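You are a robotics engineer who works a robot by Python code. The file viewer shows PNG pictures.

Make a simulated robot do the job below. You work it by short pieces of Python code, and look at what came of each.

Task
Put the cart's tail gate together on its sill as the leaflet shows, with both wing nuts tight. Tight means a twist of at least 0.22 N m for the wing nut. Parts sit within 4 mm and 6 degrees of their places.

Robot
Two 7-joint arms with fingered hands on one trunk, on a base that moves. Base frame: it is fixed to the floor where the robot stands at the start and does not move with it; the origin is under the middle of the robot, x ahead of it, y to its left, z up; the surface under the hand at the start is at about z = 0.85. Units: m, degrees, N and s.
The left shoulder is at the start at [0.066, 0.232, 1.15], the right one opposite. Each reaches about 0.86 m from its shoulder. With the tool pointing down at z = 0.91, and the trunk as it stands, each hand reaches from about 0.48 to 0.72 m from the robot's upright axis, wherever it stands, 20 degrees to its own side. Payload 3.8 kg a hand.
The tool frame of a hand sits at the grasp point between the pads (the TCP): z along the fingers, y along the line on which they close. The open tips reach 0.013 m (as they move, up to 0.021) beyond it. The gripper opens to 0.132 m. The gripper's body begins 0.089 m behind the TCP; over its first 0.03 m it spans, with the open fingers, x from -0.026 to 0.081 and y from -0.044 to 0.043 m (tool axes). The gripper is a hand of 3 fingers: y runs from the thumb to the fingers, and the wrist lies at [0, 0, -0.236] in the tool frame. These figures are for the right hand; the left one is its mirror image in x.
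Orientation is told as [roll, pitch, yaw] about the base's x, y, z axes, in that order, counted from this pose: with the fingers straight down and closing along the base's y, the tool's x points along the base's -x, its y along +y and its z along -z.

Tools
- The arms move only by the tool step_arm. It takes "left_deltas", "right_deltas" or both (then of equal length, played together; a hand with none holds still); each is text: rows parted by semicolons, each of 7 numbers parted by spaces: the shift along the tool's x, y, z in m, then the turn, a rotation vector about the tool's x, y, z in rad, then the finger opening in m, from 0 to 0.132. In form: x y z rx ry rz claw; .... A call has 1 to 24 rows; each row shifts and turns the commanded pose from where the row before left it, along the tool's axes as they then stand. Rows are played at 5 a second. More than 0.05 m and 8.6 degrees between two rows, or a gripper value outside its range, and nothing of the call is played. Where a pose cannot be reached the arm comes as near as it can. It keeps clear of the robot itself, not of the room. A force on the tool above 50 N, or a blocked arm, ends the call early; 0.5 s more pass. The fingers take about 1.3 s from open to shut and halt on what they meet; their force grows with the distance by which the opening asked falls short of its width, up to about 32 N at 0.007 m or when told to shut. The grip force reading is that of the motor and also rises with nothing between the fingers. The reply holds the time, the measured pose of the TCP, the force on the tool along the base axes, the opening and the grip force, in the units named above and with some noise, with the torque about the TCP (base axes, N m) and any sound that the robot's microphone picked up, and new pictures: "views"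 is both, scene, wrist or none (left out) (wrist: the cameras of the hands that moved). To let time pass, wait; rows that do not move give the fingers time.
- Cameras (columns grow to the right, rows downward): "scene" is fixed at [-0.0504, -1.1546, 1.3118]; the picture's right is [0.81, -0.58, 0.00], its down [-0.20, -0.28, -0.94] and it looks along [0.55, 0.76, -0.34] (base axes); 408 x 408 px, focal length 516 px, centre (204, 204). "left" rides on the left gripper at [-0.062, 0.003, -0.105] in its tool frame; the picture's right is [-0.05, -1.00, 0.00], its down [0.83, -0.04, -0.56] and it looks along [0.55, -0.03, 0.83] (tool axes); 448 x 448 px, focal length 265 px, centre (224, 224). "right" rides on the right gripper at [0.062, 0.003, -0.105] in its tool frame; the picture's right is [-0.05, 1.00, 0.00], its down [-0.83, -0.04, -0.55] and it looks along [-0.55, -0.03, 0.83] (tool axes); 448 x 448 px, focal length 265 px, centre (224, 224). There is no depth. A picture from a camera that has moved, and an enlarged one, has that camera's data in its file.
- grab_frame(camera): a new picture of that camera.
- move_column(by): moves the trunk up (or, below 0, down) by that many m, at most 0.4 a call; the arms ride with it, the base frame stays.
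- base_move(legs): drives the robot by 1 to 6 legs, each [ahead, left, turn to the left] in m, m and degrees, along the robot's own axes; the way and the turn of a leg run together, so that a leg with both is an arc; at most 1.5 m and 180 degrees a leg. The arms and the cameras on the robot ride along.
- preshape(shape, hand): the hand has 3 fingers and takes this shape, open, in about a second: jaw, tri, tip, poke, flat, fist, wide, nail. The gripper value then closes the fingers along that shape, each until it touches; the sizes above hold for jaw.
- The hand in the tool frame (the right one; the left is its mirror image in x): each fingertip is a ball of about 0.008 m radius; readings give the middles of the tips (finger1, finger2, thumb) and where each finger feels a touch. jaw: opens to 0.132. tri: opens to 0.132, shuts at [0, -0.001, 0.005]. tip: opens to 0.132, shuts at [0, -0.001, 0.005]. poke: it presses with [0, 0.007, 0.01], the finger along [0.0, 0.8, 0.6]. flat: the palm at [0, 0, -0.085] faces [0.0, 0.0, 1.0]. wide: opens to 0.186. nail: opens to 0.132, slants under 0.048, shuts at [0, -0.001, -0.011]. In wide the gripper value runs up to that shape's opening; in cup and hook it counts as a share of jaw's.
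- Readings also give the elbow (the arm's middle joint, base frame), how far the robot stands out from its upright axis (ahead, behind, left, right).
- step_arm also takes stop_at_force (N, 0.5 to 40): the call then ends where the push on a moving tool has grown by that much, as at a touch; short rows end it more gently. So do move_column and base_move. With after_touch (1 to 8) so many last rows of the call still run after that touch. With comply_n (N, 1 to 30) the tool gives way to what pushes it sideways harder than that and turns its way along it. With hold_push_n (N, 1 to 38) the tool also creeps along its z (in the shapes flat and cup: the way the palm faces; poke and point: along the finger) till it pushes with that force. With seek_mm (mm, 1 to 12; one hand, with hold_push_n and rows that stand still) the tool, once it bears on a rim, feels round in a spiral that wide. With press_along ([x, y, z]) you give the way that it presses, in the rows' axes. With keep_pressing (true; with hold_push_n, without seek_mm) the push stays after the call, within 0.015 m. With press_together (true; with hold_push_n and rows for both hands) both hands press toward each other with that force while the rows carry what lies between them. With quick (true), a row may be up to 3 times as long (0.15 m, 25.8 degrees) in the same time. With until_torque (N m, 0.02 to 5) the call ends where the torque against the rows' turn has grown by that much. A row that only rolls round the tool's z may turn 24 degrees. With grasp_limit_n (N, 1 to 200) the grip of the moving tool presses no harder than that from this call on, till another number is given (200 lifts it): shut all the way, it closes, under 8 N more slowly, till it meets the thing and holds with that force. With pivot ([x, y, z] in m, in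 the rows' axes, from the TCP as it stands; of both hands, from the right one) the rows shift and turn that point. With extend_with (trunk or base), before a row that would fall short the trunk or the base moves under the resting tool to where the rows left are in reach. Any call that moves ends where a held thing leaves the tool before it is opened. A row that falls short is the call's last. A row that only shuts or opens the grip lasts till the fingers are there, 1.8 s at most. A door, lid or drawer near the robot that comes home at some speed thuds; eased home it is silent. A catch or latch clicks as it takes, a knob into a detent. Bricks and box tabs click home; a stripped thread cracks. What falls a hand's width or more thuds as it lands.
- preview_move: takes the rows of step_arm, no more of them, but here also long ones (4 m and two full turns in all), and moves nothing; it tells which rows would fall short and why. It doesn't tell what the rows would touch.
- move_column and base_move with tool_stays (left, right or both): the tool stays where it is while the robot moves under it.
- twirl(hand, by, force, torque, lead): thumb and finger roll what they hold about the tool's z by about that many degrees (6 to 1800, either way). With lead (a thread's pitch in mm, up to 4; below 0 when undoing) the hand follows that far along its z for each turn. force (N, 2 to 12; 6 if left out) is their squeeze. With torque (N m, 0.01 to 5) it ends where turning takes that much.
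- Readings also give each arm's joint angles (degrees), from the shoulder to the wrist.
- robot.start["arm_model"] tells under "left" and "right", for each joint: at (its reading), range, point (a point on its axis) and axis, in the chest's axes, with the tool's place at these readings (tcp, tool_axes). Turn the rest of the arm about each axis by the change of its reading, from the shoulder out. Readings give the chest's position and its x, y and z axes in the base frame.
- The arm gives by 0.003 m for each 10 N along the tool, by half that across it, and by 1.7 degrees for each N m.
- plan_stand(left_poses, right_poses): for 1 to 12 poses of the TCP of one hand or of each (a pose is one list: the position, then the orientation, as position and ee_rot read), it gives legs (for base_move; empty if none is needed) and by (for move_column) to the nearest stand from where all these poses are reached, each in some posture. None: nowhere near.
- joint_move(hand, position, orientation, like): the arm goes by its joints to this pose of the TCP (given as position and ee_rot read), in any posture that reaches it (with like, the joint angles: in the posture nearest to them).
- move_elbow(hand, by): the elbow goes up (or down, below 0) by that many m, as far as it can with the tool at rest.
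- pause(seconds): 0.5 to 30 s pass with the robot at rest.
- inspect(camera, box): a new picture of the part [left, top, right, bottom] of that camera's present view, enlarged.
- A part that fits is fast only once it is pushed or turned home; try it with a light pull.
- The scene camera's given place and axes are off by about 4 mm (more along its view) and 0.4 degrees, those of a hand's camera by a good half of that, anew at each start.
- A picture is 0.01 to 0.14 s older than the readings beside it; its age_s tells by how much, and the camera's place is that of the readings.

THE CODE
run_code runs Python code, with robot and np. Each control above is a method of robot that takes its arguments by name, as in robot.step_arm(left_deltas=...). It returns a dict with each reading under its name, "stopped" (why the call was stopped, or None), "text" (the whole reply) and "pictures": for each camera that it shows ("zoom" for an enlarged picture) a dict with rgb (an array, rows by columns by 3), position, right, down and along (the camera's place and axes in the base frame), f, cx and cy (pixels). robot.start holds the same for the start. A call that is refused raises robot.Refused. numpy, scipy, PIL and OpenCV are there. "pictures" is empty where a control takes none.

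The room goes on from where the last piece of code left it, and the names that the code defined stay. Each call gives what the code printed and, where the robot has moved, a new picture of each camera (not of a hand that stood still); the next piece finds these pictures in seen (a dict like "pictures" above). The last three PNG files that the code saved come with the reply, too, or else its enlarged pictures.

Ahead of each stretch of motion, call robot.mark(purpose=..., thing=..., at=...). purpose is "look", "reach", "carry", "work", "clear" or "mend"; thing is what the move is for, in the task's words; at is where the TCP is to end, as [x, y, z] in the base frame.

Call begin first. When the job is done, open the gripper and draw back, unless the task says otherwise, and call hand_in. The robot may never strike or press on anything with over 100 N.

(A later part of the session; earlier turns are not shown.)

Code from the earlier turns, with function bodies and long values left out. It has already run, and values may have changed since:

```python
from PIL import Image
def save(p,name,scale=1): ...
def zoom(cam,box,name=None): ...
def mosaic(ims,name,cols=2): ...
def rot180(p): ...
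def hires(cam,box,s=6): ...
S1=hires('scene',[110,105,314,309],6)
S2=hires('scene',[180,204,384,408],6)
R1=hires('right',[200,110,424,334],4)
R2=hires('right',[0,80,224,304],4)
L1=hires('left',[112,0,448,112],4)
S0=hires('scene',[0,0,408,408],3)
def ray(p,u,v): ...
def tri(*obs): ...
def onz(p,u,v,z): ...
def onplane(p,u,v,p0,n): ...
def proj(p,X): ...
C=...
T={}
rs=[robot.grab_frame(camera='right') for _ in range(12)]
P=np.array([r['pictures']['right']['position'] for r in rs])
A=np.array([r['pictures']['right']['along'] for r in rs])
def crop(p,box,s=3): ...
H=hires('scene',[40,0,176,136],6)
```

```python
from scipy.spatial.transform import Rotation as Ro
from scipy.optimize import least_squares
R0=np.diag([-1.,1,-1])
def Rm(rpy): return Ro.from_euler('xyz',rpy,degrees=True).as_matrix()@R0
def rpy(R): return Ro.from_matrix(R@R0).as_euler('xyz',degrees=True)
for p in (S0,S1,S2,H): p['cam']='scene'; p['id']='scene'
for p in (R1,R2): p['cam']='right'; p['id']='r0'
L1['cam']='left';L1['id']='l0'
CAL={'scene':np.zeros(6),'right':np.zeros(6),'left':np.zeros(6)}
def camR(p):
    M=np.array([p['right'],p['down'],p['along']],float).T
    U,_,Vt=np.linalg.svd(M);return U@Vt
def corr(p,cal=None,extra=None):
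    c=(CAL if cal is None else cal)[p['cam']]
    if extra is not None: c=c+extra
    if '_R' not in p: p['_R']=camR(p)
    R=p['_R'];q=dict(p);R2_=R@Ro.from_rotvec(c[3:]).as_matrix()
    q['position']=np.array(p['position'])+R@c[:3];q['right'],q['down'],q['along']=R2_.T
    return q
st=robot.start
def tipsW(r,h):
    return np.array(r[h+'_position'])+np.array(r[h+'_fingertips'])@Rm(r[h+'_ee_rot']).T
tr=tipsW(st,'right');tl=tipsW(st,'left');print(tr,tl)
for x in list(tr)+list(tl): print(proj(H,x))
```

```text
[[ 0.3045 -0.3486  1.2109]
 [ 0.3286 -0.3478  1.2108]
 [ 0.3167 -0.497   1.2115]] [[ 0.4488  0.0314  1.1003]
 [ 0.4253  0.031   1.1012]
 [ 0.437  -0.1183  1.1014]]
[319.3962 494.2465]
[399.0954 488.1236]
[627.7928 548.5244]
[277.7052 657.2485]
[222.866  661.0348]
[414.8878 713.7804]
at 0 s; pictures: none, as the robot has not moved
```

```python
KNOWN=[(H,tr[0],307,507),(H,tr[1],385,500),(H,tr[2],611,560),(H,tl[1],211.5,677),(H,tl[0],266,671),(H,tl[2],401,727)]
for k in ['footA','footB','footC','footD','trayA','trayB','trayC','w2']: C.pop(k,None)
C['w2']=[(S1,252,704),(R1,604,341),(L1,1024,225)]
LEVEL=[['g1','g2','g3','g4','g5'],['t0','t2','t3','t4','t5','t6'],['s1','s2','s3','s4','s5'],['pin1','pin2'],['w1','w2'],['peg1','peg2']]
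def BA(verbose=True,sig=1.2):
    global CAL,PIC
    names=list(C);ids=sorted({o[0]['id'] for k in C for o in C[k] if o[0]['cam']!='scene'})
    x0=np.concatenate([CAL['scene'],CAL['right'],CAL['left'],np.zeros(6*len(ids))]+[tri(*[(corr(p),u,v) for p,u,v in C[k]])[0] for k in names])
    n0=18+6*len(ids)
    def res(x,detail=False):
        cal={'scene':x[0:6],'right':x[6:12],'left':x[12:18]};ex={i:x[18+6*j:24+6*j] for j,i in enumerate(ids)}
        X=dict(zip(names,x[n0:].reshape(-1,3)));r=[];cache={};D={}
        def cp(p):
            if id(p) not in cache: cache[id(p)]=corr(p,cal,ex.get(p['id']))
            return cache[id(p)]
        for k in names:
            for p,u,v in C[k]:
                e=proj(cp(p),X[k])-[u,v];r+=list(e/sig);D.setdefault(k,[]).append((p['id'],np.round(e,1)))
        for p,Xk,u,v in KNOWN:
            e=proj(cp(p),Xk)-[u,v];r+=list(e/2.5);D.setdefault('known',[]).append(np.round(e,1))
        for g in LEVEL:
            z=np.array([X[k][2] for k in g if k in X]);r+=list((z-z.mean())/0.0002)
        r+=list(x[0:3]/[.004,.004,.008])+list(x[3:6]/np.radians(.4))
        for a in (6,12): r+=list(x[a:a+3]/[.0024,.0024,.004])+list(x[a+3:a+6]/np.radians(.25))
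        for i in ids: r+=list(ex[i][:3]/.0003)+list(ex[i][3:]/np.radians(.06))
        return (X,cal,ex,D) if detail else np.array(r)
    s=least_squares(res,x0,x_scale=0.001,loss='soft_l1',f_scale=2)
    X,CAL,PIC,D=res(s.x,True)
    cov=np.linalg.inv(s.jac.T@s.jac);sd=np.sqrt(np.diag(cov))
    if verbose:
        for j,k in enumerate(CAL): print(k,CAL[k][:3]*1000,np.degrees(CAL[k][3:]),'sd',sd[6*j:6*j+3]*1000,np.degrees(sd[6*j+3:6*j+6]))
        for j,k in enumerate(names): print(k,X[k],np.round(sd[n0+3*j:n0+3*j+3]*1000,1),' '.join(f'{i}:{e[0]},{e[1]}' for i,e in D[k]))
        print(D.get('known'))
    return X
T=BA()
```

```text
scene [ 1.4833  0.3299 -0.9587] [0.2017 0.1284 0.2305] sd [1.42   1.7064 4.8557] [0.0889 0.0877 0.1605]
right [-1.105  -1.1817  2.6268] [ 0.0095  0.0181 -0.0917] sd [1.9725 1.4236 1.6505] [0.187  0.1632 0.1246]
left [-1.6735  0.7943  4.2367] [-0.0893 -0.1282 -0.0309] sd [2.3625 2.2054 3.2538] [0.2413 0.2503 0.2474]
pin1 [ 0.4317 -0.362   0.9162] [1.5 1.9 1.6] scene:-0.7,-0.2 r0:-0.5,0.7
pin2 [ 0.4521 -0.3016  0.9163] [1.5 1.9 1.6] scene:-0.4,0.8 r0:0.0,0.7
g1 [ 0.5512 -0.3456  0.8675] [1.9 2.  1.9] scene:-0.0,-0.1 r0:-0.1,0.0
g2 [ 0.5657 -0.2999  0.8675] [2.  2.1 1.9] scene:-0.1,-0.6 r0:-0.4,-0.1
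g3 [ 0.58   -0.2539  0.8676] [2.  2.2 1.9] scene:-0.1,0.0 r0:-0.1,0.1
g4 [ 0.5938 -0.2081  0.8676] [2.1 2.3 1.9] scene:-0.0,0.3 r0:0.1,0.1
g5 [ 0.6076 -0.1622  0.8676] [2.2 2.5 1.9] scene:0.5,0.4 r0:0.5,-0.3
t0 [ 0.6047 -0.4262  0.8783] [2.1 2.1 1.9] scene:-0.1,-0.4 r0:-0.3,-0.0
t2 [ 0.6359 -0.3345  0.8784] [2.2 2.1 1.9] scene:0.4,0.2 r0:0.4,-0.4
t3 [ 0.6516 -0.2889  0.8783] [2.3 2.2 1.9] scene:-0.2,0.2 r0:-0.0,0.3
t4 [ 0.6669 -0.2437  0.8783] [2.4 2.3 1.9] scene:-0.0,-0.0 r0:-0.0,0.0
t5 [ 0.6827 -0.1978  0.8783] [2.5 2.4 1.9] scene:-0.0,-0.2 r0:-0.1,-0.1
t6 [ 0.6978 -0.1514  0.8784] [2.6 2.6 1.9] scene:0.4,0.1 r0:0.3,-0.5
w1 [ 0.6865 -0.4318  0.8722] [2.5 2.1 1.9] scene:0.1,0.3 r0:0.2,0.0
s1 [ 0.465  -0.569   0.9476] [1.6 2.2 1.5] scene:0.3,0.3 r0:0.4,-0.4
s2 [ 0.4487 -0.6138  0.9475] [1.6 2.3 1.5] scene:0.1,-0.1 r0:0.0,-0.1
s3 [ 0.4318 -0.6588  0.9475] [1.7 2.4 1.5] scene:0.1,-0.2 r0:-0.0,-0.2
s4 [ 0.4149 -0.7042  0.9475] [1.7 2.6 1.5] scene:-0.2,0.2 r0:-0.1,0.5
s5 [ 0.398  -0.7494  0.9475] [1.8 2.7 1.6] scene:0.1,-0.3 r0:-0.0,-0.3
pinhole [ 0.4671 -0.5173  0.9458] [1.6 2.  1.5] scene:0.9,-0.6 r0:0.4,-1.6
peg1 [ 0.5029 -0.3859  0.8723] [1.8 1.9 1.8] scene:-1.0,0.2 r0:-0.6,1.6
peg2 [ 0.5234 -0.3246  0.8724] [1.8 2.  1.8] scene:-1.1,0.9 r0:-0.3,2.1
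w2 [ 0.4986 -0.1917  0.8721] [1.6 2.2 1.9] scene:1.6,-1.1 r0:0.2,-2.4 l0:-0.1,0.1
[array([-2. ,  0.7]), array([-0.3,  1.3]), array([1.5, 0.7]), array([-0.9, -2.4]), array([-0.6, -0.3]), array([ 1.4, -0.4])]
at 0 s; pictures: none, as the robot has not moved
```

```python
s1,s2,s0,r1,r2,l1=[corr(p) for p in (S1,S2,S0,R1,R2,L1)]
Sc=np.mean([T['s%d'%i] for i in range(1,6)],0);V=T['s1']-T['s5'];print(np.linalg.norm(V)/4);V[2]=0;V/=np.linalg.norm(V);U=np.array([V[1],-V[0],0]);Z=np.array([0,0,1.])
print(Sc,U,np.degrees(np.arctan2(U[1],U[0])))
def loc(X): d=np.array(X)-Sc; return np.array([d@U,d@V,X[2]])
def W(u,v,z): return np.array([Sc[0],Sc[1],0])+u*U+v*V+z*Z
# post socket top corners
for z in (0.960,0.962,0.964):
    print(z,[loc(onz(s2,u,v,z))[:2]*1000 for u,v in [(722,673),(864,648),(937,723),(786,745)]],[loc(onz(s2,u,v,z))[:2]*1000 for u,v in [(287,149),(387,139),(427,177),(317,188)]])
for a,b in [((287,149),(717,543)),((387,139),(701,606)),((427,177),(623,588)),((317,188),(639,526))]:
    x,e=tri((s2,*a),(r2,*b));print(loc(x),e)
```

```text
0.04811840952961366
[ 0.4317 -0.659   0.9475] [ 0.9373 -0.3485  0.    ] -20.39565844817758
0.96 [array([ -12.5949, -123.5194]), array([  20.6365, -122.71  ]), array([  21.3095, -152.5589]), array([ -11.8407, -151.4801])] [array([-11.9117, 173.9647]), array([ 19.2226, 173.2281]), array([ 20.5902, 142.6905]), array([-12.6386, 143.7264])]
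0.962 [array([ -14.1035, -126.4206]), array([  18.939 , -125.6158]), array([  19.6082, -155.295 ]), array([ -13.3536, -154.2223])] [array([-13.4242, 169.3724]), array([ 17.5331, 168.64  ]), array([ 18.8929, 138.2759]), array([-14.147, 139.306])]
0.964 [array([ -15.6122, -129.3218]), array([  17.2414, -128.5216]), array([  17.9068, -158.0311]), array([ -14.8665, -156.9645])] [array([-14.9367, 164.7801]), array([ 15.8436, 164.0519]), array([ 17.1956, 133.8614]), array([-15.6553, 134.8856])]
[-0.0163  0.1615  0.9653] [np.float64(0.3), np.float64(0.3)]
[0.0151 0.1617 0.9651] [np.float64(0.2), np.float64(0.2)]
[0.0156 0.1297 0.9659] [np.float64(0.0), np.float64(0.0)]
[-0.0165  0.1309  0.9661] [np.float64(0.6), np.float64(0.6)]
at 0 s; pictures: none, as the robot has not moved
```

```python
mm=lambda x: np.round(np.array(x)*1000,1)
z=0.9655
print('sockR outer',[mm(loc(onz(s2,u,v,z))[:2]) for u,v in [(722,673),(864,648),(937,723),(786,745)]])
print('sockR inner',[mm(loc(onz(s2,u,v,z))[:2]) for u,v in [(741,675),(857,655),(919,722),(797,742)]])
print('sockL outer',[mm(loc(onz(s2,u,v,z))[:2]) for u,v in [(287,149),(387,139),(427,177),(317,188)]])
# front face of the socket
f0=W(-0.0158,0,0)
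for n,(u,v) in {'holeR':(749,794),'holeRtop':(745,776),'holeRbot':(753,813),'holeL':(302,233),'sockR bottom corner':(779,920),'sockL bottom':(321,317)}.items(): print(n,mm(loc(onplane(s2,u,v,f0,U))))
zt=0.9255
for zt in (0.9235,0.9255,0.9275):
  print('sill top',zt,[mm(loc(onz(s2,u,v,zt))[:2]) for u,v in [(806,985),(986,951),(253,252)]])
for a,b in [((253,252),(773,499))]:
    x,e=tri((s2,*a),(r2,*b));print(mm(loc(x)),e)
e0=W(0,-0.18,0)
for n,(u,v) in {'TL':(806,985),'TR':(986,951),'BR':(971,1114),'BL':(795,1151),'iTL':(816,992),'iTR':(975,964),'iBR':(961,1104),'iBL':(805,1137)}.items(): print(n,mm(loc(onplane(s2,u,v,e0,V))))
print('sock hole',mm(loc(onz(s2,686,650,.9475))),mm(loc(onz(s2,748,650,.9475))),mm(loc(onz(s2,665,652,.9475))),mm(loc(onz(s2,769,650,.9475))))
# tray
for a,b in [((238,1012),(185,90)),((1207,870),(3,652))]:
    x,e=tri((s1,*a),(r1,*b));print('tray',x,mm(loc(x)),e)
print(tri((s1,38,568),(l1,214,88)))
```

```text
sockR outer [array([ -16.7, -131.5]), array([  16. , -130.7]), array([  16.6, -160.1]), array([ -16., -159.])]
sockR inner [array([ -13.3, -133.3]), array([  13.3, -132.8]), array([  13.3, -158.8]), array([ -13.4, -158.7])]
sockL outer [array([-16.1, 161.3]), array([ 14.6, 160.6]), array([ 15.9, 130.6]), array([-16.8, 131.6])]
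holeR [ -15.8 -145.   945. ]
holeRtop [ -15.8 -142.8  947.8]
holeRbot [ -15.8 -147.3  941.9]
holeL [-15.8 147.2 944.8]
sockR bottom corner [ -15.8 -161.3  925.9]
sockL bottom [-15.8 129.  926.3]
sill top 0.9235 [array([ -18.4, -178.7]), array([  21.1, -178.7]), array([-19.3, 183.1])]
sill top 0.9255 [array([ -19.8, -181.1]), array([  19.5, -181.1]), array([-20.6, 178.9])]
sill top 0.9275 [array([ -21.1, -183.4]), array([  18. , -183.4]), array([-21.9, 174.7])]
[-20.  179.5 925.4] [np.float64(0.4), np.float64(0.4)]
TL [ -19.2 -180.   924.6]
TR [  20.2 -180.   924.6]
BR [  20.8 -180.   884.9]
BL [ -18.5 -180.   884.6]
iTL [ -16.8 -180.   922.5]
iTR [  18.1 -180.   921.9]
iBR [  18.2 -180.   887.9]
iBL [ -16.6 -180.   887.5]
sock hole [ -6.7 -94.7 947.5] [  6.4 -98.4 947.5] [-11.5 -94.2 947.5] [ 10.8 -99.6 947.5]
tray [ 0.3769 -0.3886  0.8597] [-145.6  234.4  859.7] [np.float64(0.2), np.float64(0.2)]
tray [ 0.6973 -0.4976  0.8618] [192.8 243.9 861.8] [np.float64(0.1), np.float64(0.1)]
(array([0.5164, 0.0249, 0.8623]), [np.float64(0.6), np.float64(0.6)])
at 0 s; pictures: none, as the robot has not moved
```

```python
ZT=0.8615
def atv(p,u,v,X):
    # point on the vertical plane through X facing the camera
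    n=np.array(X)-p['position'];n[2]=0;n/=np.linalg.norm(n);return onplane(p,u,v,X,n)
def wid(p,u1,u2,v,X): return np.linalg.norm(atv(p,u1,v,X)-atv(p,u2,v,X))
# holder of bars: bottom front edge & widths
hold=[(115,None,553),(220.5,578,None),(323,568,None),(424,557,None),(523,547,None)]
BAR=[]
for (u,vb),(ut,vt) in zip([(220.5,578),(323,568),(424,557),(523.5,547)],[(198,64),(306,57),(412,51),(517,45)]):
    X=onz(s1,u,vb,ZT);d=X-s1['position'];d[2]=0;d/=np.linalg.norm(d);X=X+d*0.0115
    t=atv(s1,ut,vt,X);BAR.append(X);print('bar',X,mm(loc(X)),'top',t,mm(t-X))
X=BAR[0];print('holder w',wid(s1,192,248,550,X),'bar w',wid(s1,199,235,500,X),wid(s1,181,219,90,X),'tenon',wid(s1,202,233,527,X),'holder top z',atv(s1,220,528,X))
print('bar1 L1 holder',onz(l1,348,10,ZT+.018))
# posts
for n,(u,v),(ub,vb) in [('p1',(620,33),(594,543)),('p2',(721,27),None or (0,0))]:
    pass
print('post holder corners',[mm(loc(onz(s1,u,v,ZT))) for u,v in [(570,523),(594,544),(671,537)]])
for a,b in [((570,481),(676,671)),]:
    pass
print('post holder top',[ (mm(loc(tri((s1,*a),(r1,*b))[0])),tri((s1,*a),(r1,*b))[1]) for a,b in [((594,503),(672,672)),((671,495),(648,706)),((690,493),(635,724)),((767,486),(609,758))]])
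```

```text
bar [ 0.5808 -0.0221  0.8615] [-82.2 649.  861.5] top [ 0.5806 -0.022   1.0845] [ -0.2   0.1 223. ]
bar [ 0.6243 -0.0375  0.8615] [-36.1 649.7 861.5] top [ 0.6238 -0.0373  1.085 ] [ -0.4   0.2 223.5]
bar [ 0.6687 -0.0517  0.8615] [ 10.5 651.8 861.5] top [ 0.6679 -0.0512  1.0849] [ -0.8   0.5 223.4]
bar [ 0.7127 -0.067   0.8615] [ 57.  652.9 861.5] top [ 0.7118 -0.0663  1.085 ] [ -0.9   0.6 223.5]
holder w 0.02447904505099598 bar w 0.015643907158420633 0.015764290973477008 tenon 0.0135128743328146 holder top z [ 0.5814 -0.0224  0.8807]
bar1 L1 holder [ 0.5327 -0.0116  0.8795]
post holder corners [array([ 83.4, 668.9, 861.5]), array([ 85.8, 637.1, 861.5]), array([122.1, 636.9, 861.5])]
post holder top [(array([ 73.3, 607.1, 888.6]), [np.float64(4.7), np.float64(4.7)]), (array([109. , 616.6, 884. ]), [np.float64(7.8), np.float64(7.8)]), (array([119.5, 614.4, 886.2]), [np.float64(5.1), np.float64(5.1)]), (array([156.7, 621.8, 882.4]), [np.float64(7.2), np.float64(7.2)])]
at 0 s; pictures: none, as the robot has not moved
```

```python
R3=hires('right',[330,255,404.6,329.6],6);save(R3,'a.png',2)
for nm,X,(u0,u1),rows in [('p1',W(0.103,0.654,0),(0,0),0)]:
    pass
P1=W(0.1035,0.6545,0);P2=W(0.150,0.656,0)
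print(P1,P2)
for X,(u,v),(u2,v2),(u3,v3) in [(P1,(620,33),(620,93),(620,318)),(P2,(721,27),(721,87),(719,311))]:
    print('stud top',atv(s1,u,v,X),'post top',atv(s1,u2,v2,X),'collar',atv(s1,u3,v3,X))
print('stud w',wid(s1,612,629,60,P1))
f=W(0,0.6545-0.012,0)
print('post face',[mm(loc(onplane(s1,u,v,f,V))) for u,v in [(602,103),(657,100),(604,497),(656,492),(603,337),(655,333)]])
f=W(0,0.6545-0.016,0)
print('collar face',[mm(loc(onplane(s1,u,v,f,V))) for u,v in [(597,329),(667,324),(597,337),(667,332)]])
print('hole',mm(loc(onplane(s1,594,489,W(0.1035-0.012,0,0),U))))
# rails
zg=0.8676
print('grey',[mm(loc(onz(r1,u,v,zg))[:2]) for u,v in [(150,377),(130,443),(164,393),(213,403),(198,447),(148,435)]],[mm(loc(onz(s1,u,v,zg))[:2]) for u,v in [(361,585),(446,576),(618,902)]])
print('grey holes',[mm(loc(T['g%d'%i])) for i in range(1,6)], wid(s1,579,628,812,T['g1']),wid(s1,537,584,763,T['g2']))
print('green holes',[mm(loc(T['t%d'%i])) for i in (0,2,3,4,5,6)], wid(s1,745,792,721,T['t2']),wid(s1,854,882,823,T['t0']))
zg=0.8783
print('green',[mm(loc(onz(r1,u,v,zg))[:2]) for u,v in [(88,505),(72,558),(651,636),(623,679)]],[mm(loc(onz(s1,u,v,zg))[:2]) for u,v in [(559,548),(635,541),(938,843)]])
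X=onz(s1,938,843,zg);print('green thick',atv(s1,938,863,X));X=onz(s1,618,902,.8676);print('grey thick',atv(s1,619,915,X))
X=T['pin1'];print('pin head w',wid(s1,308,370,800,X),'shank',wid(s1,328,353,842,X),'head bot',atv(s1,340,820,X),'holder top',atv(s1,342,851,X),'holder bottom',atv(s1,343,928,X))
X=T['w1'];print('nut w',wid(s1,1030,1072,800,X),'wings',atv(s1,1020,746,X),atv(s1,1087,774,X),'bottom',atv(s1,1051,813,X))
print('wing ends',mm(loc(onz(r1,77,659,.882))),mm(loc(onz(r1,150,657,.882))),mm(loc(onz(l1,952,212,.882))),mm(loc(onz(l1,1112,240,.882))))
caps=[((918,631),(338,712)),((883,693),(272,646)),]
for a,b in caps:
    x,e=tri((s1,*a),(r1,*b));print('cap',x,mm(loc(x)),e)
print('cap w',wid(s1,853,913,720,x))
x,e=tri((s1,111,574),(l1,481,103));print('cap',x,mm(loc(x)),e)
x,e=tri((r1,497,343),(l1,1219,240));print('cap',x,mm(loc(x)),e)
for a,b in [((102,613),(727,91)),((191,598),(884,131))]:
    pass
for z in (0.880,0.884):
  print('plugL',z,[mm(loc(onz(l1,u,v,z))[:2]) for u,v in [(727,91),(884,131),(822,310),(674,273)]],[mm(loc(onz(s1,u,v,z))[:2]) for u,v in [(102,614),(191,599),(230,629),(135,645)]])
```

```text
[ 0.7568 -0.0816  0.    ] [ 0.8009 -0.0964  0.    ]
stud top [ 0.7559 -0.081   1.0877] post top [ 0.756  -0.0811  1.0616] collar [ 0.7562 -0.0812  0.9607]
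stud top [ 0.8    -0.0957  1.0878] post top [ 0.8003 -0.096   1.0615] collar [ 0.8007 -0.0963  0.9602]
stud w 0.0073758662085400975
post face [array([  90.9,  642.5, 1060.1]), array([ 115.7,  642.5, 1060.1]), array([ 92. , 642.5, 881.5]), array([116.5, 642.5, 881.7]), array([ 91.4, 642.5, 955.9]), array([115.5, 642.5, 956. ])]
collar face [array([ 87.5, 638.5, 960.9]), array([119.8, 638.5, 960.8]), array([ 87.5, 638.5, 957.3]), array([119.8, 638.5, 957.2])]
hole [ 91.5 657.1 880.8]
grey [array([-13.2, 264.3]), array([ 26.3, 267.3]), array([ -6.7, 273.9]), array([ -8.6, 299. ]), array([ 18.1, 301.2]), array([ 18.9, 274.4])] [array([-30.1, 594.9]), array([  7.6, 596.2]), array([-13. , 262.8])]
grey holes [array([  2.8, 335.5, 867.5]), array([  0.4, 383.3, 867.5]), array([ -2.2, 431.4, 867.6]), array([ -5.2, 479.2, 867.6]), array([ -8.3, 527. , 867.6])] 0.01739741320516699 0.01733929895612207
green holes [array([ 81. , 278.5, 878.3]), array([ 78.3, 375.4, 878.4]), array([ 77.2, 423.6, 878.3]), array([ 75.7, 471.3, 878.3]), array([ 74.6, 519.8, 878.3]), array([ 72.6, 568.6, 878.4])] 0.017430598440441 0.009574392297100118
green [array([ 62.6, 256.3]), array([ 98.8, 258.6]), array([ 54.2, 587.1]), array([ 88.6, 591.3])] [array([ 56.2, 588.7]), array([ 90.5, 588.6]), array([ 97.8, 256.1])]
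green thick [ 0.6128 -0.4533  0.8709]
grey thick [ 0.5113 -0.4084  0.8628]
pin head w 0.02011920765103336 shank 0.008153728525056192 head bot [ 0.4321 -0.3622  0.9016] holder top [ 0.4324 -0.3624  0.8905] holder bottom [ 0.432  -0.3622  0.8627]
nut w 0.014852828720150502 wings [ 0.6783 -0.4235  0.8877] [ 0.6952 -0.4406  0.8786] bottom [ 0.6869 -0.4322  0.8626]
wing ends [165.9 281.9 882. ] [151.8 321.1 882. ] [-106.8  484.5  882. ] [-95.1 442.2 882. ]
cap [ 0.7399 -0.3002  0.8801] [163.9 443.8 880.1] [np.float64(1.1), np.float64(1.1)]
cap [ 0.6846 -0.3418  0.8797] [126.6 385.5 879.7] [np.float64(1.2), np.float64(1.2)]
cap w 0.022649620802215144
cap [ 0.5163 -0.0445  0.8792] [-134.8  605.5  879.2] [np.float64(0.3), np.float64(0.3)]
cap [ 0.4976 -0.2433  0.8749] [-83.1 412.7 874.9] [np.float64(0.6), np.float64(0.6)]
plugL 0.88 [array([-108.2,  550.7]), array([-99.4, 510.3]), array([-138.7,  501.8]), array([-147.2,  543.1])] [array([-145.5,  555. ]), array([-107.9,  563. ]), array([-98.4, 523.4]), array([-137.6,  515.7])]
plugL 0.884 [array([-108.8,  551.4]), array([-100.1,  511.5]), array([-138.9,  503.1]), array([-147.3,  543.8])] [array([-146.7,  544. ]), array([-109.5,  551.9]), array([-100.1,  512.7]), array([-138.9,  505.1])]
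at 0 s; pictures: a.png
```

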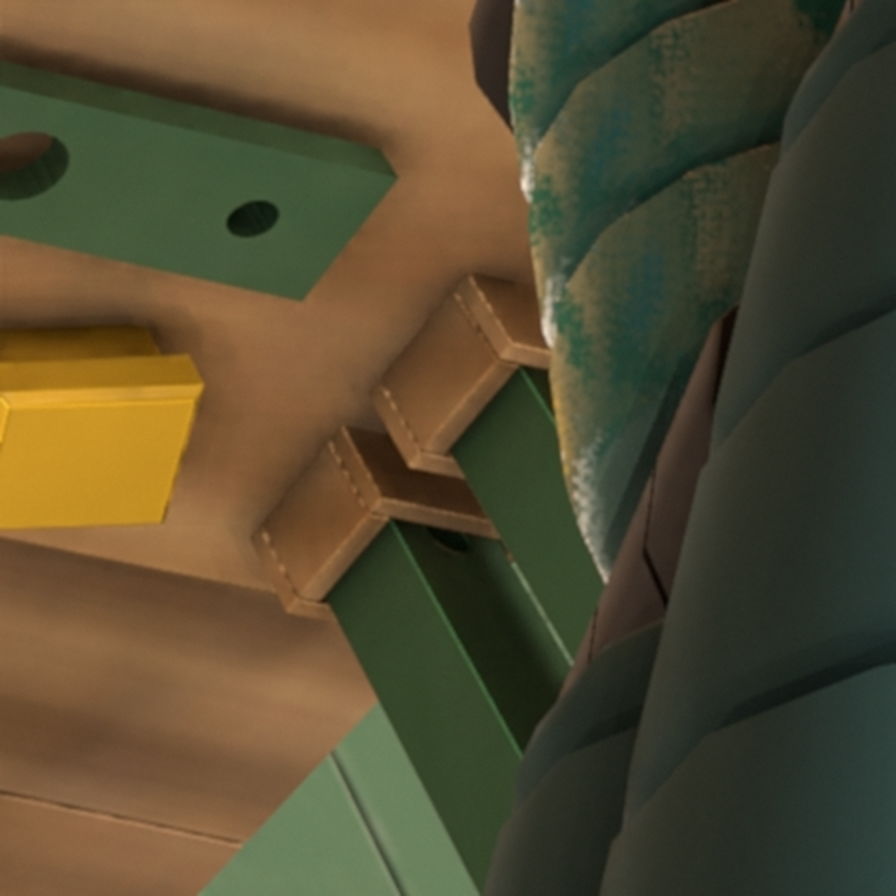

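```python
YAW=np.degrees(np.arctan2(U[1],U[0]))
def Rz(a): return Ro.from_euler('z',a,degrees=True).as_matrix()
def ori(tilt=0,yaw=0,spin=0):
    """fingers down, spun about own axis by spin, tilted forward (toward +u) by tilt, then yawed; relative to the sill"""
    return Rz(YAW+yaw)@Ro.from_euler('y',-tilt,degrees=True).as_matrix()@Rz(spin)@R0
def pose(p,R): return [float(x) for x in p]+[float(x) for x in rpy(R)]
print(ori(30)[:,2])
print('feet',onz(corr(dict(st['pictures']['left'],cam='left')),190,148,0.03),onz(corr(dict(st['pictures']['left'],cam='left')),234,150,0.03))
def plist(sp):
    return [pose(W(.15,.656,1.045),ori(35,0,sp)),pose(W(.15,.656,1.12),ori(35,0,sp)),pose(W(0,-.145,1.11),ori(35,0,sp)),pose(W(0,-.145,1.16),ori(35,0,sp)),pose(W(0,.145,1.11),ori(35,0,sp)),
      pose(W(-.128,.65,1.06),ori(35,0,sp)),pose(W(-0.002,.431,0.87),ori(0,0,90)),pose(W(0,0,1.17),ori(0,0,90))]
for h,sp in (('left',0),('right',180),('right',0)):
    r=robot.plan_stand(**{h+'_poses':plist(sp)});print(h,sp,r['text'])
```

```text
[ 0.4687 -0.1743 -0.866 ]
feet [0.1158 0.0974 0.03  ] [ 0.1175 -0.1005  0.03  ]
left 0 legs: [[0.15, -0.45, 0.0], [0.0, 0.0, -30.0]]
by: 0.0
right 180 legs: [[0.15, -0.075, 0.0], [0.0, 0.0, 30.0]]
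by: 0.0
right 0 legs: [[0.15, -0.075, 0.0], [0.0, 0.0, 15.0]]
by: 0.0
at 0 s; pictures: scene
```

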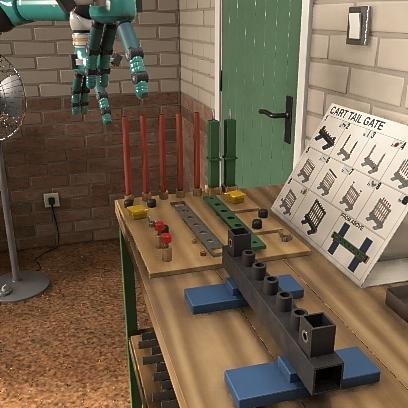

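```python
AM=st['arm_model']
def fk(h,q,full=False):
    m=AM[h];R=np.eye(3);t=np.zeros(3);ax=[];pt=[]
    for i in range(7):
        a=np.array(m['axis'][i]);a=a/np.linalg.norm(a);p=np.array(m['point'][i])
        ax.append(R@a);pt.append(R@p+t)
        Ri=Ro.from_rotvec(a*np.radians(q[i]-m['at'][i])).as_matrix()
        t=R@(p-Ri@p)+t;R=R@Ri
    P=R@np.array(m['tcp'])+t;Rt=R@np.array(m['tool_axes']).T
    return (P,Rt,np.array(ax),np.array(pt)) if full else (P,Rt)
CH0=np.array(st['chest position']);CR0=np.array(st['chest axes']).T
for h in ('left','right'):
    P,R=fk(h,AM[h]['at']);print(CH0+CR0@P,rpy(CR0@R))
def chest(stand,dz=0):
    u,v,hd=stand;R=Rz(YAW+hd);return W(u,v,0)+R@CH0+[0,0,dz],R@CR0
def ik(h,P,R,ch,q0,it=60):
    c,CR=ch;P=CR.T@(P-c);R=CR.T@R;q=np.array(q0,float);rg=np.array(AM[h]['range']);mid=rg.mean(1);half=(rg[:,1]-rg[:,0])/2
    for k in range(it):
        p,r,ax,pt=fk(h,q,True)
        e=np.concatenate([P-p,0.3*Ro.from_matrix(R@r.T).as_rotvec()])
        J=np.vstack([np.cross(ax,p-pt).T,0.3*ax.T])
        Jp=J.T@np.linalg.inv(J@J.T+1e-4*np.eye(6))
        g=-((q-mid)/half)**5*0.25*(k<it-8)
        dq=Jp@e+(np.eye(7)-np.linalg.pinv(J)@J)@g
        dq*=min(1,0.3/(np.abs(dq).max()+1e-9))
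        q=np.clip(q+np.degrees(dq),rg[:,0]+1,rg[:,1]-1)
    p,r,ax,pt=fk(h,q,True)
    err=np.linalg.norm(P-p)+0.3*np.linalg.norm(Ro.from_matrix(R@r.T).as_rotvec())
    return q,err,np.min(np.minimum(q-rg[:,0],rg[:,1]-q)),pt[3]
POS={'post2':(W(.15,.656,1.045),ori(35)),'post2up':(W(.15,.656,1.10),ori(35)),'sockR':(W(0,-.145,1.16),ori(35)),'sockL':(W(0,.145,1.11),ori(35)),
'bar1':(W(-.128,.65,1.06),ori(35)),'rail':(W(0,.431,.87),ori(0,0,-90)),'railtop':(W(0,0,1.18),ori(0,0,-90)),'railtop+':(W(0,0,1.18),ori(0,0,90)),
'nutR':(W(0,-.145,1.18),ori(0,0,-45)),'nutL':(W(0,.145,1.18),ori(0,0,-45)),'nut1':(W(.16,.3,.87),ori(0,0,-90)),'cap':(W(.164,.444,.87),ori(0,0,0)),'capn':(W(-.135,.6,.87),ori(0,0,0)),
'pin':(W(-.103,.278,.91),ori(0,0,0)),'pinR':(W(-.07,-.145,.945),ori(90,0,0)),'pinL':(W(-.07,.145,.945),ori(90,0,0))}
for stand in [(-.40,.10,-15),(-.40,.10,0),(-.46,.12,-20)]:
    print(stand)
    for k,(P,R) in POS.items():
        q,e,m,el=ik('left',P,R,chest(stand,0.03),AM['left']['at']);print('  ',k,np.round(q),round(e,4),round(m),np.round(el,2))
```

```text
[ 0.4372 -0.0435  1.1058] [-0.0343 -0.067   0.074 ]
[ 0.3169 -0.4228  1.2172] [ 0.0295 -0.0597 -0.0172]
(-0.4, 0.1, -15)
   post2 [ 91. 134. -89.  97. -64.  44. -95.] 0.0 13 [-0.08  0.52  0.11]
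   post2up [ 98. 134. -84.  94. -68.  56. -94.] 0.0 13 [-0.08  0.53  0.1 ]
   sockR [149.  19. -85.  83. -85.  94.  18.] 0.0 21 [0.19 0.13 0.3 ]
   sockL [139.  69. -79. 143. -86.  95.  29.] 0.0126 1 [0.18 0.41 0.27]
   bar1 [ 148.  146.  -80.  142.  -82.  102. -104.] 0.509 1 [-0.07  0.53 -0.03]
   rail [  69.  117.  -76.  133.  -89.   57. -130.] 0.0 11 [0.02 0.54 0.12]
   railtop [142.  46. -81.  91. -55.  97. -88.] 0.0 18 [0.21 0.29 0.3 ]
   railtop+ [143.  47. -83.  91. -54.  96.  92.] 0.0 19 [0.21 0.29 0.3 ]
   nutR [146.  18. -85.  54. -55.  99. -52.] 0.0 16 [0.21 0.13 0.28]
   nutL [139.  72. -78. 112. -53. 100. -47.] 0.0 15 [0.17 0.42 0.26]
   nut1 [  91.   82.  -82.  102.  -87.   73. -125.] 0.0 42 [0.2  0.5  0.11]
   cap [ 82.  96. -79.  95. -81.  69. -57.] 0.0 46 [0.13 0.54 0.1 ]
   capn [ 45. 143. -94. 129. -59.  24. -99.] 0.0 4 [-0.08  0.47  0.2 ]
   pin [ 87. 102. -73. 143. -93.  74.   5.] 0.1946 1 [0.1  0.54 0.12]
   pinR [ 136.  -22. -118.   82. -116.  114.   65.] 0.0735 1 [ 0.21 -0.03  0.12]
   pinL [ 132.  -22. -134.  137.  -91.  114.  130.] 0.0622 1 [ 0.22 -0.02  0.11]
(-0.4, 0.1, 0)
   post2 [ 90. 110. -75.  91. -75.  50. -86.] 0.0 37 [0.05 0.54 0.12]
   post2up [ 96. 109. -72.  88. -75.  60. -87.] 0.0 38 [0.05 0.54 0.13]
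   sockR [151.   4. -78.  69. -88.  92.   7.] 0.0 19 [0.17 0.05 0.27]
   sockL [138.  55. -80. 134. -92.  89.  20.] 0.0 10 [0.21 0.34 0.28]
   bar1 [ 100.  146.  -90.  129.  -61.   51. -108.] 0.1947 1 [-0.14  0.5   0.07]
   rail [  86.   93.  -79.  123.  -91.   70. -129.] 0.0 21 [0.15 0.53 0.11]
   railtop [144.  28. -80.  76. -56.  97. -99.] 0.0 18 [0.22 0.19 0.3 ]
   railtop+ [145.  29. -81.  76. -54.  96.  80.] 0.0 19 [0.21 0.19 0.3 ]
   nutR [151. -10. -79.  16. -60. 108. -72.] 0.006 7 [ 0.16 -0.    0.22]
   nutL [141.  54. -81.  99. -54.  97. -57.] 0.0 18 [0.2  0.33 0.29]
   nut1 [ 101.   58.  -86.   85.  -85.   76. -131.] 0.0 39 [0.3  0.4  0.13]
   cap [ 96.  71. -85.  81. -82.  74. -60.] 0.0 41 [0.25 0.46 0.12]
   capn [ 65. 127. -82. 126. -80.  48. -76.] 0.0 18 [-0.03  0.53  0.14]
   pin [103.  76. -85. 143. -93.  76.   4.] 0.0413 1 [0.23 0.47 0.15]
   pinR [ 133.  -22. -111.   78. -133.  114.   55.] 0.1647 1 [ 0.21 -0.03  0.11]
   pinL [ 141.  -22. -131.  133. -107.  114.  117.] 0.0769 1 [ 0.2  -0.03  0.13]
(-0.46, 0.12, -20)
   post2 [ 89. 131. -89.  91. -64.  44. -94.] 0.0 16 [-0.06  0.53  0.11]
   post2up [ 96. 132. -84.  87. -68.  56. -92.] 0.0 15 [-0.07  0.53  0.1 ]
   sockR [146.  22. -89.  76. -87.  93.  11.] 0.0 22 [0.21 0.15 0.29]
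   sockL [135.  74. -83. 138. -92.  94.  21.] 0.0 6 [0.17 0.43 0.25]
   bar1 [ 141.  146.  -84.  143.  -83.   93. -101.] 0.5252 1 [-0.08  0.53 -0.02]
   rail [  71.  115.  -77.  125.  -85.   58. -132.] 0.0 19 [0.03 0.54 0.12]
   railtop [141.  48. -86.  82. -57.  98. -95.] 0.0 17 [0.22 0.3  0.29]
   railtop+ [142.  48. -88.  82. -56.  97.  84.] 0.0 18 [0.21 0.3  0.3 ]
   nutR [143.  16. -91.  36. -57. 103. -63.] 0.0 12 [0.23 0.12 0.27]
   nutL [139.  73. -83. 103. -57. 101. -53.] 0.0 14 [0.17 0.43 0.26]
   nut1 [  90.   81.  -81.   90.  -84.   74. -130.] 0.0 41 [0.21 0.5  0.11]
   cap [ 82.  94. -80.  84. -78.  70. -61.] 0.0 45 [0.14 0.53 0.1 ]
   capn [ 47. 141. -93. 126. -59.  27. -93.] 0.0 6 [-0.08  0.48  0.19]
   pin [ 88. 100. -76. 143. -92.  74.   3.] 0.0873 1 [0.11 0.54 0.12]
   pinR [ 133.  -22. -125.   79. -116.  110.   63.] 0.0 1 [ 0.22 -0.02  0.11]
   pinL [ 135.  -21. -141.  136.  -99.  110.  124.] 0.0 2 [ 0.22 -0.02  0.12]
at 0 s; pictures: none, as the robot has not moved
```

```python
def ikbest(h,P,R,ch,seeds):
    best=None
    for s in seeds:
        o=ik(h,P,R,ch,s)
        sc=o[1]*1000-min(o[2],25)*0.1
        if best is None or sc<best[0]-0.5: best=(sc,o)
    return best[1]
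seedsR=[[110,70,70,90,70,80,0],[110,70,70,90,70,80,100],[60,90,40,90,-40,90,-70],[30,60,0,100,0,40,0]]
POS={'post2':(W(.15,.656,1.045),ori(35,0,180)),'post1up':(W(.104,.656,1.10),ori(35,0,180)),'sockR':(W(0,-.145,1.16),ori(35,0,180)),'sockL':(W(0,.145,1.11),ori(35,0,180)),
'bar1':(W(-.128,.65,1.06),ori(0,0,180)),'bar5':(W(.057,.65,1.06),ori(0,0,180)),'barR':(W(0,-.096,1.16),ori(0,0,90)),'rail':(W(0,.431,.87),ori(0,0,90)),'railtop':(W(0,0,1.18),ori(0,0,90)),'railtop+':(W(0,0,1.18),ori(0,0,-90)),
'nutR':(W(0,-.145,1.18),ori(0,0,90)),'nutL':(W(0,.145,1.18),ori(0,0,90)),'nut1':(W(.16,.3,.87),ori(0,0,90)),'cap':(W(.164,.444,.87),ori(0,0,180)),'capn':(W(-.135,.6,.87),ori(0,0,180)),
'pin':(W(-.103,.278,.91),ori(0,0,180)),'pinR':(W(-.07,-.145,.945),ori(90,0,180)),'pinL':(W(-.07,.145,.945),ori(90,0,180))}
for stand in [(-.47,.48,20),(-.43,.45,30)]:
    print(stand,'shoulder',loc(chest(stand)[0]+chest(stand)[1]@AM['right']['point'][1]))
    for k,(P,R) in POS.items():
        q,e,m,el=ikbest('right',P,R,chest(stand,0.03),seedsR);print('  ',k,np.round(q),round(e,4),round(m),np.round(el,2))
```

```text
(-0.47, 0.48, 20) shoulder [-0.3328  0.2726  1.1224]
   post2 [ 127.   38.  -94.   81. -103.   80.    3.] 0.0 35 [ 0.29 -0.26  0.23]
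   post1up [134.  39. -92.  87. -98.  85.   6.] 0.0 30 [ 0.26 -0.26  0.26]
   sockR [ -40.   73.   97.   83.  -90.   95. -101.] 0.0 20 [-0.1  -0.55 -0.03]
   sockL [143.  14.  92. 140.  92.  88. 164.] 0.0 4 [ 0.23 -0.17  0.28]
   bar1 [132.  38. -81. 103. -66.  85.  22.] 0.0 30 [ 0.26 -0.25  0.26]
   bar5 [129.  37. -90.  69. -66.  89. -13.] 0.0 26 [ 0.28 -0.26  0.24]
   barR [141.  59.  90.  68.  56.  95. -81.] 0.0 20 [ 0.17 -0.41  0.27]
   rail [ 94.  72. -81. 120. -94.  76.  89.] 0.0 24 [ 0.25 -0.47  0.11]
   railtop [144.  41.  89.  86.  54.  95. -81.] 0.0 20 [ 0.2  -0.32  0.3 ]
   railtop+ [143.  42.  88.  86.  55.  96.  98.] 0.0 19 [ 0.2  -0.32  0.3 ]
   nutR [143.  71.  87.  49.  57. 101. -76.] 0.0 14 [ 0.13 -0.46  0.25]
   nutL [145.  17.  92. 104.  53.  97. -75.] 0.0 18 [ 0.22 -0.18  0.3 ]
   nut1 [111.  -1. 111.  87.  95.  84. -44.] 0.0 22 [ 0.34 -0.13  0.1 ]
   cap [ 98.  60. -83.  78. -85.  77. -31.] 0.0 38 [ 0.29 -0.41  0.12]
   capn [111.  38. -91. 117. -92.  73.  32.] 0.0 27 [ 0.33 -0.29  0.16]
   pin [-13. 112.  24. 143. -87.  67. -10.] 0.0128 1 [ 0.05 -0.54  0.13]
   pinR [ -8.  15.  85.  95. 111. -59.  19.] 0.0 38 [-0.03 -0.35 -0.3 ]
   pinL [155. 123. 132. 138.  99. 102.  48.] 0.0 6 [-0.   -0.55  0.02]
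(-0.43, 0.45, 30) shoulder [-0.2589  0.2696  1.1224]
   post2 [ 128.   47.  -96.   94. -102.   85.   15.] 0.0 30 [ 0.27 -0.31  0.24]
   post1up [136.  47. -95.  98. -95.  90.  18.] 0.0 25 [ 0.24 -0.3   0.27]
   sockR [149.  77.  66.  92.  89. 102. 156.] 0.0 13 [ 0.09 -0.47  0.24]
   sockL [-41.  63. 104. 143. -83.  99. -38.] 0.0422 1 [-0.13 -0.53 -0.06]
   bar1 [131.  42. -80. 109. -66.  84.  34.] 0.0 31 [ 0.26 -0.28  0.26]
   bar5 [128.  49. -89.  85. -67.  88.   2.] 0.0 27 [ 0.27 -0.32  0.24]
   barR [143.  65.  76.  83.  57.  94. -95.] 0.0 21 [ 0.14 -0.43  0.26]
   rail [-45. 144.  49. 125. -82.  50.  99.] 0.0 3 [ 0.17 -0.43  0.21]
   railtop [145.  47.  76.  99.  52.  93. -94.] 0.0 22 [ 0.18 -0.35  0.3 ]
   railtop+ [143.  48.  76.  99.  53.  95.  85.] 0.0 20 [ 0.18 -0.35  0.3 ]
   nutR [145.  75.  71.  67.  60. 100. -92.] 0.0 15 [ 0.11 -0.47  0.24]
   nutL [145.  21.  80. 117.  48.  95. -85.] 0.0 20 [ 0.21 -0.2   0.3 ]
   nut1 [112.  -0. 114. 107.  96.  83. -54.] 0.0 23 [ 0.34 -0.13  0.11]
   cap [ 90.  75. -77.  98. -89.  77. -16.] 0.0 38 [ 0.24 -0.48  0.1 ]
   capn [110.  40. -91. 123. -94.  73.  47.] 0.0 21 [ 0.33 -0.3   0.16]
   pin [-36.  91.  48. 143. -93.  81.   1.] 0.1724 1 [-0.01 -0.56  0.03]
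   pinR [  -8.    4.  107.   97.  -70.   73. -160.] 0.0 12 [-0.04 -0.29 -0.31]
   pinL [141. 135. 128. 139.  85. 111.  43.] 0.0 4 [-0.06 -0.54 -0.02]
at 0 s; pictures: none, as the robot has not moved
```

```python
qL0=AM['left']['at']
POS={'post2':[(W(.15,.656,1.045),ori(35))],'post1up':[(W(.104,.656,1.12),ori(35))],'sockR':[(W(0,-.145,1.16),ori(35))],'sockL':[(W(0,.145,1.11),ori(35))],
'bar1':[(W(-.128,.65,1.07),ori(0,0,s)) for s in (0,)],'bar5':[(W(.057,.65,1.07),ori(0))],'barR':[(W(0,-.096,1.17),ori(0,0,-90))],
'rail':[(W(0,.431,.87),ori(0,0,-90))],'railtop':[(W(0,0,1.18),ori(0,0,-90))],
'nutR':[(W(0,-.145,1.17),ori(0,0,-45))],'nutL':[(W(0,.145,1.17),ori(0,0,-45))],'nut1':[(W(.16,.3,.87),ori(0,0,-90))],'capn':[(W(-.135,.6,.87),ori(0,0,0))],
'pin':[(W(-.103,.278,.91),ori(0,0,0))]}
out=[]
for u in (-.42,-.46,-.5,-.54):
  for v in (.05,.1,.15):
    for hd in (-25,-15,-5):
        ch=chest((u,v,hd),0.03);ms={}
        for k,L in POS.items():
            q,e,m,el=ik('left',*L[0],ch,[110,70,-82,100,-70,80,-50],it=30);ms[k]=min(m,q[3]-10) if e<0.001 else -e*1000
        w=sorted(ms.items(),key=lambda a:a[1])[:3]
        out.append((w[0][1],(u,v,hd),[(a,round(b)) for a,b in w]))
for o in sorted(out,key=lambda a:-a[0])[:12]: print(o)
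```

```text
(np.float64(4.604151104404622), (-0.5, 0.05, -15), [('pin', 5), ('bar1', 7), ('sockL', 9)])
(np.float64(4.087010429193157), (-0.46, 0.05, -5), [('pin', 4), ('sockL', 10), ('nutR', 13)])
(np.float64(-4.712667715365814), (-0.54, 0.05, -15), [('bar5', -5), ('nutR', 7), ('barR', 13)])
(np.float64(-8.368920075310056), (-0.54, 0.05, -25), [('bar1', -8), ('pin', 6), ('sockL', 8)])
(np.float64(-9.239180468708241), (-0.5, 0.1, -15), [('nutR', -9), ('bar1', 4), ('pin', 5)])
(np.float64(-11.250780541393334), (-0.5, 0.05, -5), [('nutR', -11), ('pin', 12), ('barR', 12)])
(np.float64(-22.71376812466489), (-0.46, 0.1, -5), [('nutR', -23), ('pin', 5), ('barR', 12)])
(np.float64(-36.012480378042966), (-0.54, 0.1, -15), [('nutR', -36), ('barR', 7), ('bar1', 11)])
(np.float64(-39.28433747097303), (-0.54, 0.05, -5), [('nutR', -39), ('bar5', -26), ('barR', -7)])
(np.float64(-39.86675663155505), (-0.42, 0.15, -5), [('nutR', -40), ('pin', -10), ('bar1', 6)])
(np.float64(-43.348014976953905), (-0.46, 0.15, -15), [('bar1', -43), ('nutR', -25), ('pin', -22)])
(np.float64(-45.446795087991624), (-0.42, 0.1, -5), [('pin', -45), ('bar1', 6), ('nutR', 9)])
at 0 s; pictures: none, as the robot has not moved
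```

```python
from scipy.spatial.transform import Slerp
LAST=dict(robot.start);WID={'left':0.132,'right':0.132}
def cur(h): return np.array(LAST[h+'_position'],float),Rm(LAST[h+'_ee_rot'])
def upd(r):
    for k,v in r.items():
        if k!='pictures': LAST[k]=v
    return r
def rows_from(P,R,seq):
    out=[]
    for p,r,w in seq:
        d=R.T@(p-P);rv=Ro.from_matrix(R.T@r).as_rotvec();out.append(list(d)+list(rv)+[w]);P,R=p,r
    return out
def txt(rows): return '; '.join(' '.join('%.6f'%x for x in r) for r in rows)
def plan(h,wps,smooth=2,start=None,rmax=8.0,n=None):
    """wps: list of (P,R,width or None,step m per row)"""
    P,R=cur(h) if start is None else start;w=WID[h]
    ts=[0];Ps=[P];Rs=[R];ws=[w]
    for p,r,wd,v in wps:
        p=Ps[-1] if p is None else np.array(p,float);r=Rs[-1] if r is None else r;wd=ws[-1] if wd is None else wd
        dt=max(np.linalg.norm(p-Ps[-1])/v,np.degrees(Ro.from_matrix(Rs[-1].T@r).magnitude())/rmax,1e-3)
        ts.append(ts[-1]+dt);Ps.append(p);Rs.append(r);ws.append(wd)
    ts=np.array(ts);Ps=np.array(Ps);sl=Slerp(ts,Ro.from_matrix(np.array(Rs)))
    tot=ts[-1]+smooth;N=n or int(np.ceil(tot-1e-6));seq=[]
    for k in range(1,N+1):
        t=tot*k/N;tt=np.clip(t-np.linspace(0,smooth,9),0,ts[-1])
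        p=np.array([np.interp(tt,ts,Ps[:,i]).mean() for i in range(3)]);r=sl(tt).mean().as_matrix()
        seq.append((p,r,float(np.interp(min(t,ts[-1]),ts,ws))))
    return rows_from(P,R,seq),seq
def brief(r,h):
    P,R=cur(h)
    print('t',r.get('time_s'),'stop',r['stopped'],h,'loc',mm(loc(P)),'rpy',np.round(rpy(Rz(-YAW)@R),1),'w',r[h+'_gripper_width'],'gf',r[h+'_grip_force'],'F(uvz)',np.round(Rz(-YAW)@r[h+'_ft_force'],1),'T',np.round(Rz(-YAW)@r[h+'_ft_torque'],2),'q',r[h+'_joint angles'])
    known=set(robot.start)|{'pictures'}
    for k,v in r.items():
        if k not in known: print('   ',k,':',v)
def play(h,rows,quiet=False,**kw):
    r=None
    nch=int(np.ceil(len(rows)/24));sz=int(np.ceil(len(rows)/nch))
    for i in range(0,len(rows),sz):
        r=upd(robot.step_arm(**{h+'_deltas':txt(rows[i:i+sz])},**kw));WID[h]=rows[min(i+sz,len(rows))-1][6]
        if r['stopped']: break
    if not quiet: brief(r,h)
    return r
def go(h,wps,smooth=2,rmax=8.0,**kw):
    rows,seq=plan(h,wps,smooth,rmax=rmax);return play(h,rows,**kw)
def robotpose():
    x,y,hd=LAST['robot x, y, heading'];return np.array([x,y,0]),hd
def preview(h,poses,stand=None):
    seq=[]
    for p,r in poses:
        if stand is not None:
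            b,hd=robotpose();Rr=Rz(hd-(YAW+stand[2]));p=b+Rr@(p-W(stand[0],stand[1],0));r=Rr@r
        seq.append((p,r,WID[h]))
    r=robot.preview_move(**{h+'_deltas':txt(rows_from(*cur(h),seq))});print(r['text'])
    return r
STA=(-.48,.05,-10)
r=preview('left',[(W(-.03,.2,1.15),ori(15)),(W(.06,.654,1.16),ori(35)),(W(.104,.654,1.045),ori(35)),(W(.104,.654,1.12),ori(35)),(W(0,.145,1.18),ori(35)),(W(0,.145,1.105),ori(35)),(W(0,.145,1.18),ori(35)),(W(.15,.656,1.13),ori(35)),(W(.15,.656,1.045),ori(35)),(W(.15,.656,1.12),ori(35)),(W(.08,.145,1.18),ori(35)),(W(0,-.145,1.18),ori(35)),(W(0,-.145,1.105),ori(35))],STA)
print(r.keys())
RP=(W(-.24,-.24,.95),ori(105,15,-90));print(RP[1])
r=preview('right',[RP],STA)
```

```text
every row is in reach
left fingertips at the last pose, as now bent (base frame): [[0.507, -0.032, 1.108], [0.487, -0.035, 1.094], [0.523, -0.18, 1.102]]
dict_keys(['stopped', 'text', 'every row is in reach', 'left fingertips at the last pose, as now bent (base frame)', 'pictures'])
[[ 0.094  -0.2577  0.9616]
 [ 0.9956  0.0243 -0.0908]
 [-0.      0.9659  0.2588]]
right hand would fall short: row 1 (row 1: joint 2 at its end (1 is at the shoulder); short by 0.191 m and 70.0 degrees; another posture of the arm reaches the last pose; with extend_with the robot looks for a place from which the rows are in reach)
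right fingertips at the last pose, as now bent (base frame): [[0.27, -0.238, 1.024], [0.281, -0.26, 1.024], [0.309, -0.233, 0.88]]
at 0 s; pictures: scene
```

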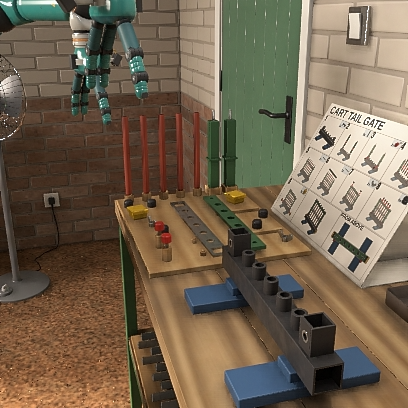

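```python
ch=chest(STA,0)
print('shoulder',loc(ch[0]+ch[1]@AM['right']['point'][1]))
for P,R in [(W(-.24,-.24,.95),ori(105,15,90)),(W(-.24,-.26,.95),ori(100,15,90)),(W(-.24,-.26,.93),ori(95,20,90))]:
  for s in ([0,30,0,110,0,0,0],[0,30,0,110,0,0,100],[47,130,0,96,-46,111,109]):
    q,e,m,el=ik('right',P,R,ch,s);print(np.round(q),round(e,4),round(m),mm(loc(ch[0]+ch[1]@el)))
  cp=P+R@[0.062,0.003,-0.105];al=R@[-0.55,-0.03,0.83];print('cam',loc(cp),Rz(-YAW)@al)
  for X in (W(0,-.145,.965),W(0,.145,.965),W(0,-.145,1.15),W(0,.145,1.15),W(0,-.18,.9)):
      d=R.T@(X-cp);print(np.round(224+265*np.array([d@[-0.05,1,0],d@[-.83,-.04,-.55]])/(d@[-0.55,-0.03,0.83])),end=' ')
  print()
```

```text
shoulder [-0.4649 -0.1982  1.1224]
[ -34.    4.   14.  141.  -48.   40. -107.] 0.0 3 [-730.6 -173.1  912.9]
[-12.  85. -46. 142.  68.  68. 136.] 0.0 2 [-566.2 -506.3 1076.8]
[  31.   91.  -97.  143. -109.  -85.  -50.] 0.0023 1 [-474.7 -520.5 1089.4]
cam [-0.3212 -0.3259  0.9199] [0.6246 0.7367 0.2438]
[265. 130.] [265. 257.] [139. 128.] [184. 246.] [322. 103.] 
[-34.   7.  19. 143. -53.  38. -97.] 0.0 1 [-734.7 -191.7  916.5]
[-18.  92. -40. 143.  73.  69. 139.] 0.0096 1 [-556.1 -512.1 1119.5]
[  27.   98.  -93.  143. -107.  -82.  -45.] 0.0218 1 [-486.6 -521.5 1129.3]
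cam [-0.3233 -0.3465  0.9288] [0.6422 0.7415 0.1737]
[248. 144.] [252. 261.] [124. 143.] [171. 255.] [300. 119.] 
[-32.  11.  22. 141. -58.  42. -90.] 0.0 3 [-732.5 -214.6  914.7]
[-15.  97. -43. 142.  73.  67. 144.] 0.0 2 [-535.3 -515.7 1140.2]
[  25.  101.  -90.  143. -107.  -75.  -39.] 0.0 1 [-489.1 -520.5 1146.7]
cam [-0.3168 -0.3539  0.9179] [0.5864 0.7987 0.1022]
[216. 127.] [229. 242.] [ 87. 131.] [149. 241.] [266. 100.]
at 0 s; pictures: none, as the robot has not moved
```

```python
for P,R in [(W(-.215,-.14,.92),ori(95,70,-90)),(W(-.215,-.17,.90),ori(95,65,-90)),(W(-.215,-.20,.90),ori(100,60,-90))]:
  for s in ([0,30,0,110,0,0,0],[0,30,0,110,-60,60,100],[47,130,0,96,-46,111,109]):
    q,e,m,el=ik('right',P,R,ch,s);print(np.round(q),round(e,4),round(m),mm(loc(ch[0]+ch[1]@el)))
  cp=P+R@[0.062,0.003,-0.105];al=R@[-0.55,-0.03,0.83];print('cam',loc(cp),Rz(-YAW)@al)
  for X in (W(0,-.145,.965),W(0,.145,.965),W(0,-.145,1.15),W(0,.145,1.15),W(0,-.18,.9)):
      d=R.T@(X-cp);print(np.round(224+265*np.array([d@[-0.05,1,0],d@[-.83,-.04,-.55]])/(d@[-0.55,-0.03,0.83])),end=' ')
  print()
  r=preview('right',[(P,R)],STA)
```

```text
[ 10.  82. -33. 127.   8.  42.  39.] 0.0 17 [-504.5 -512.7 1050.6]
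[ -4.  49.  -2. 126. -41.  54.  87.] 0.0 18 [-586.9 -426.   918.6]
[ 47.  92. -80. 128.  31.  49.  14.] 0.0 16 [-432.6 -520.2 1112.5]
cam [-0.3091 -0.2173  0.9138] [0.8005 0.5913 0.0425]
[269. 334.] [236. 162.] [430. 317.] [339. 154.] [212. 377.] 
every row is in reach
right fingertips at the last pose, as now bent (base frame): [[0.283, -0.14, 0.995], [0.307, -0.144, 0.995], [0.297, -0.13, 0.847]]
[  3.  81. -30. 123.  10.  45.  35.] 0.0 21 [-524.6 -510.1 1050.4]
[ -8.  46.   2. 123. -40.  56.  83.] 0.0 21 [-609.8 -412.1  916.7]
[ 43.  93. -81. 125.  34.  53.  10.] 0.0 19 [-443.  -521.  1111.7]
cam [-0.3155 -0.2388  0.8938] [0.849  0.5193 0.0425]
[277. 290.] [244. 131.] [425. 275.] [346. 123.] [227. 326.] 
every row is in reach
right fingertips at the last pose, as now bent (base frame): [[0.288, -0.168, 0.975], [0.312, -0.174, 0.975], [0.303, -0.16, 0.827]]
[ -3.  78. -25. 119.  13.  52.  32.] 0.0 25 [-548.4 -502.6 1038.1]
[-11.  42.   6. 119. -35.  60.  78.] 0.0 25 [-626.3 -391.8  907.5]
[ 39.  92. -81. 121.  37.  62.   5.] 0.0 23 [-451.2 -521.2 1105.5]
cam [-0.3207 -0.259   0.8847] [0.8876 0.4374 0.1146]
[259. 250.] [221. 100.] [389. 230.] [319.  92.] [213. 285.] 
every row is in reach
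right fingertips at the last pose, as now bent (base frame): [[0.292, -0.203, 0.975], [0.314, -0.211, 0.975], [0.311, -0.183, 0.828]]
at 0 s; pictures: scene
```

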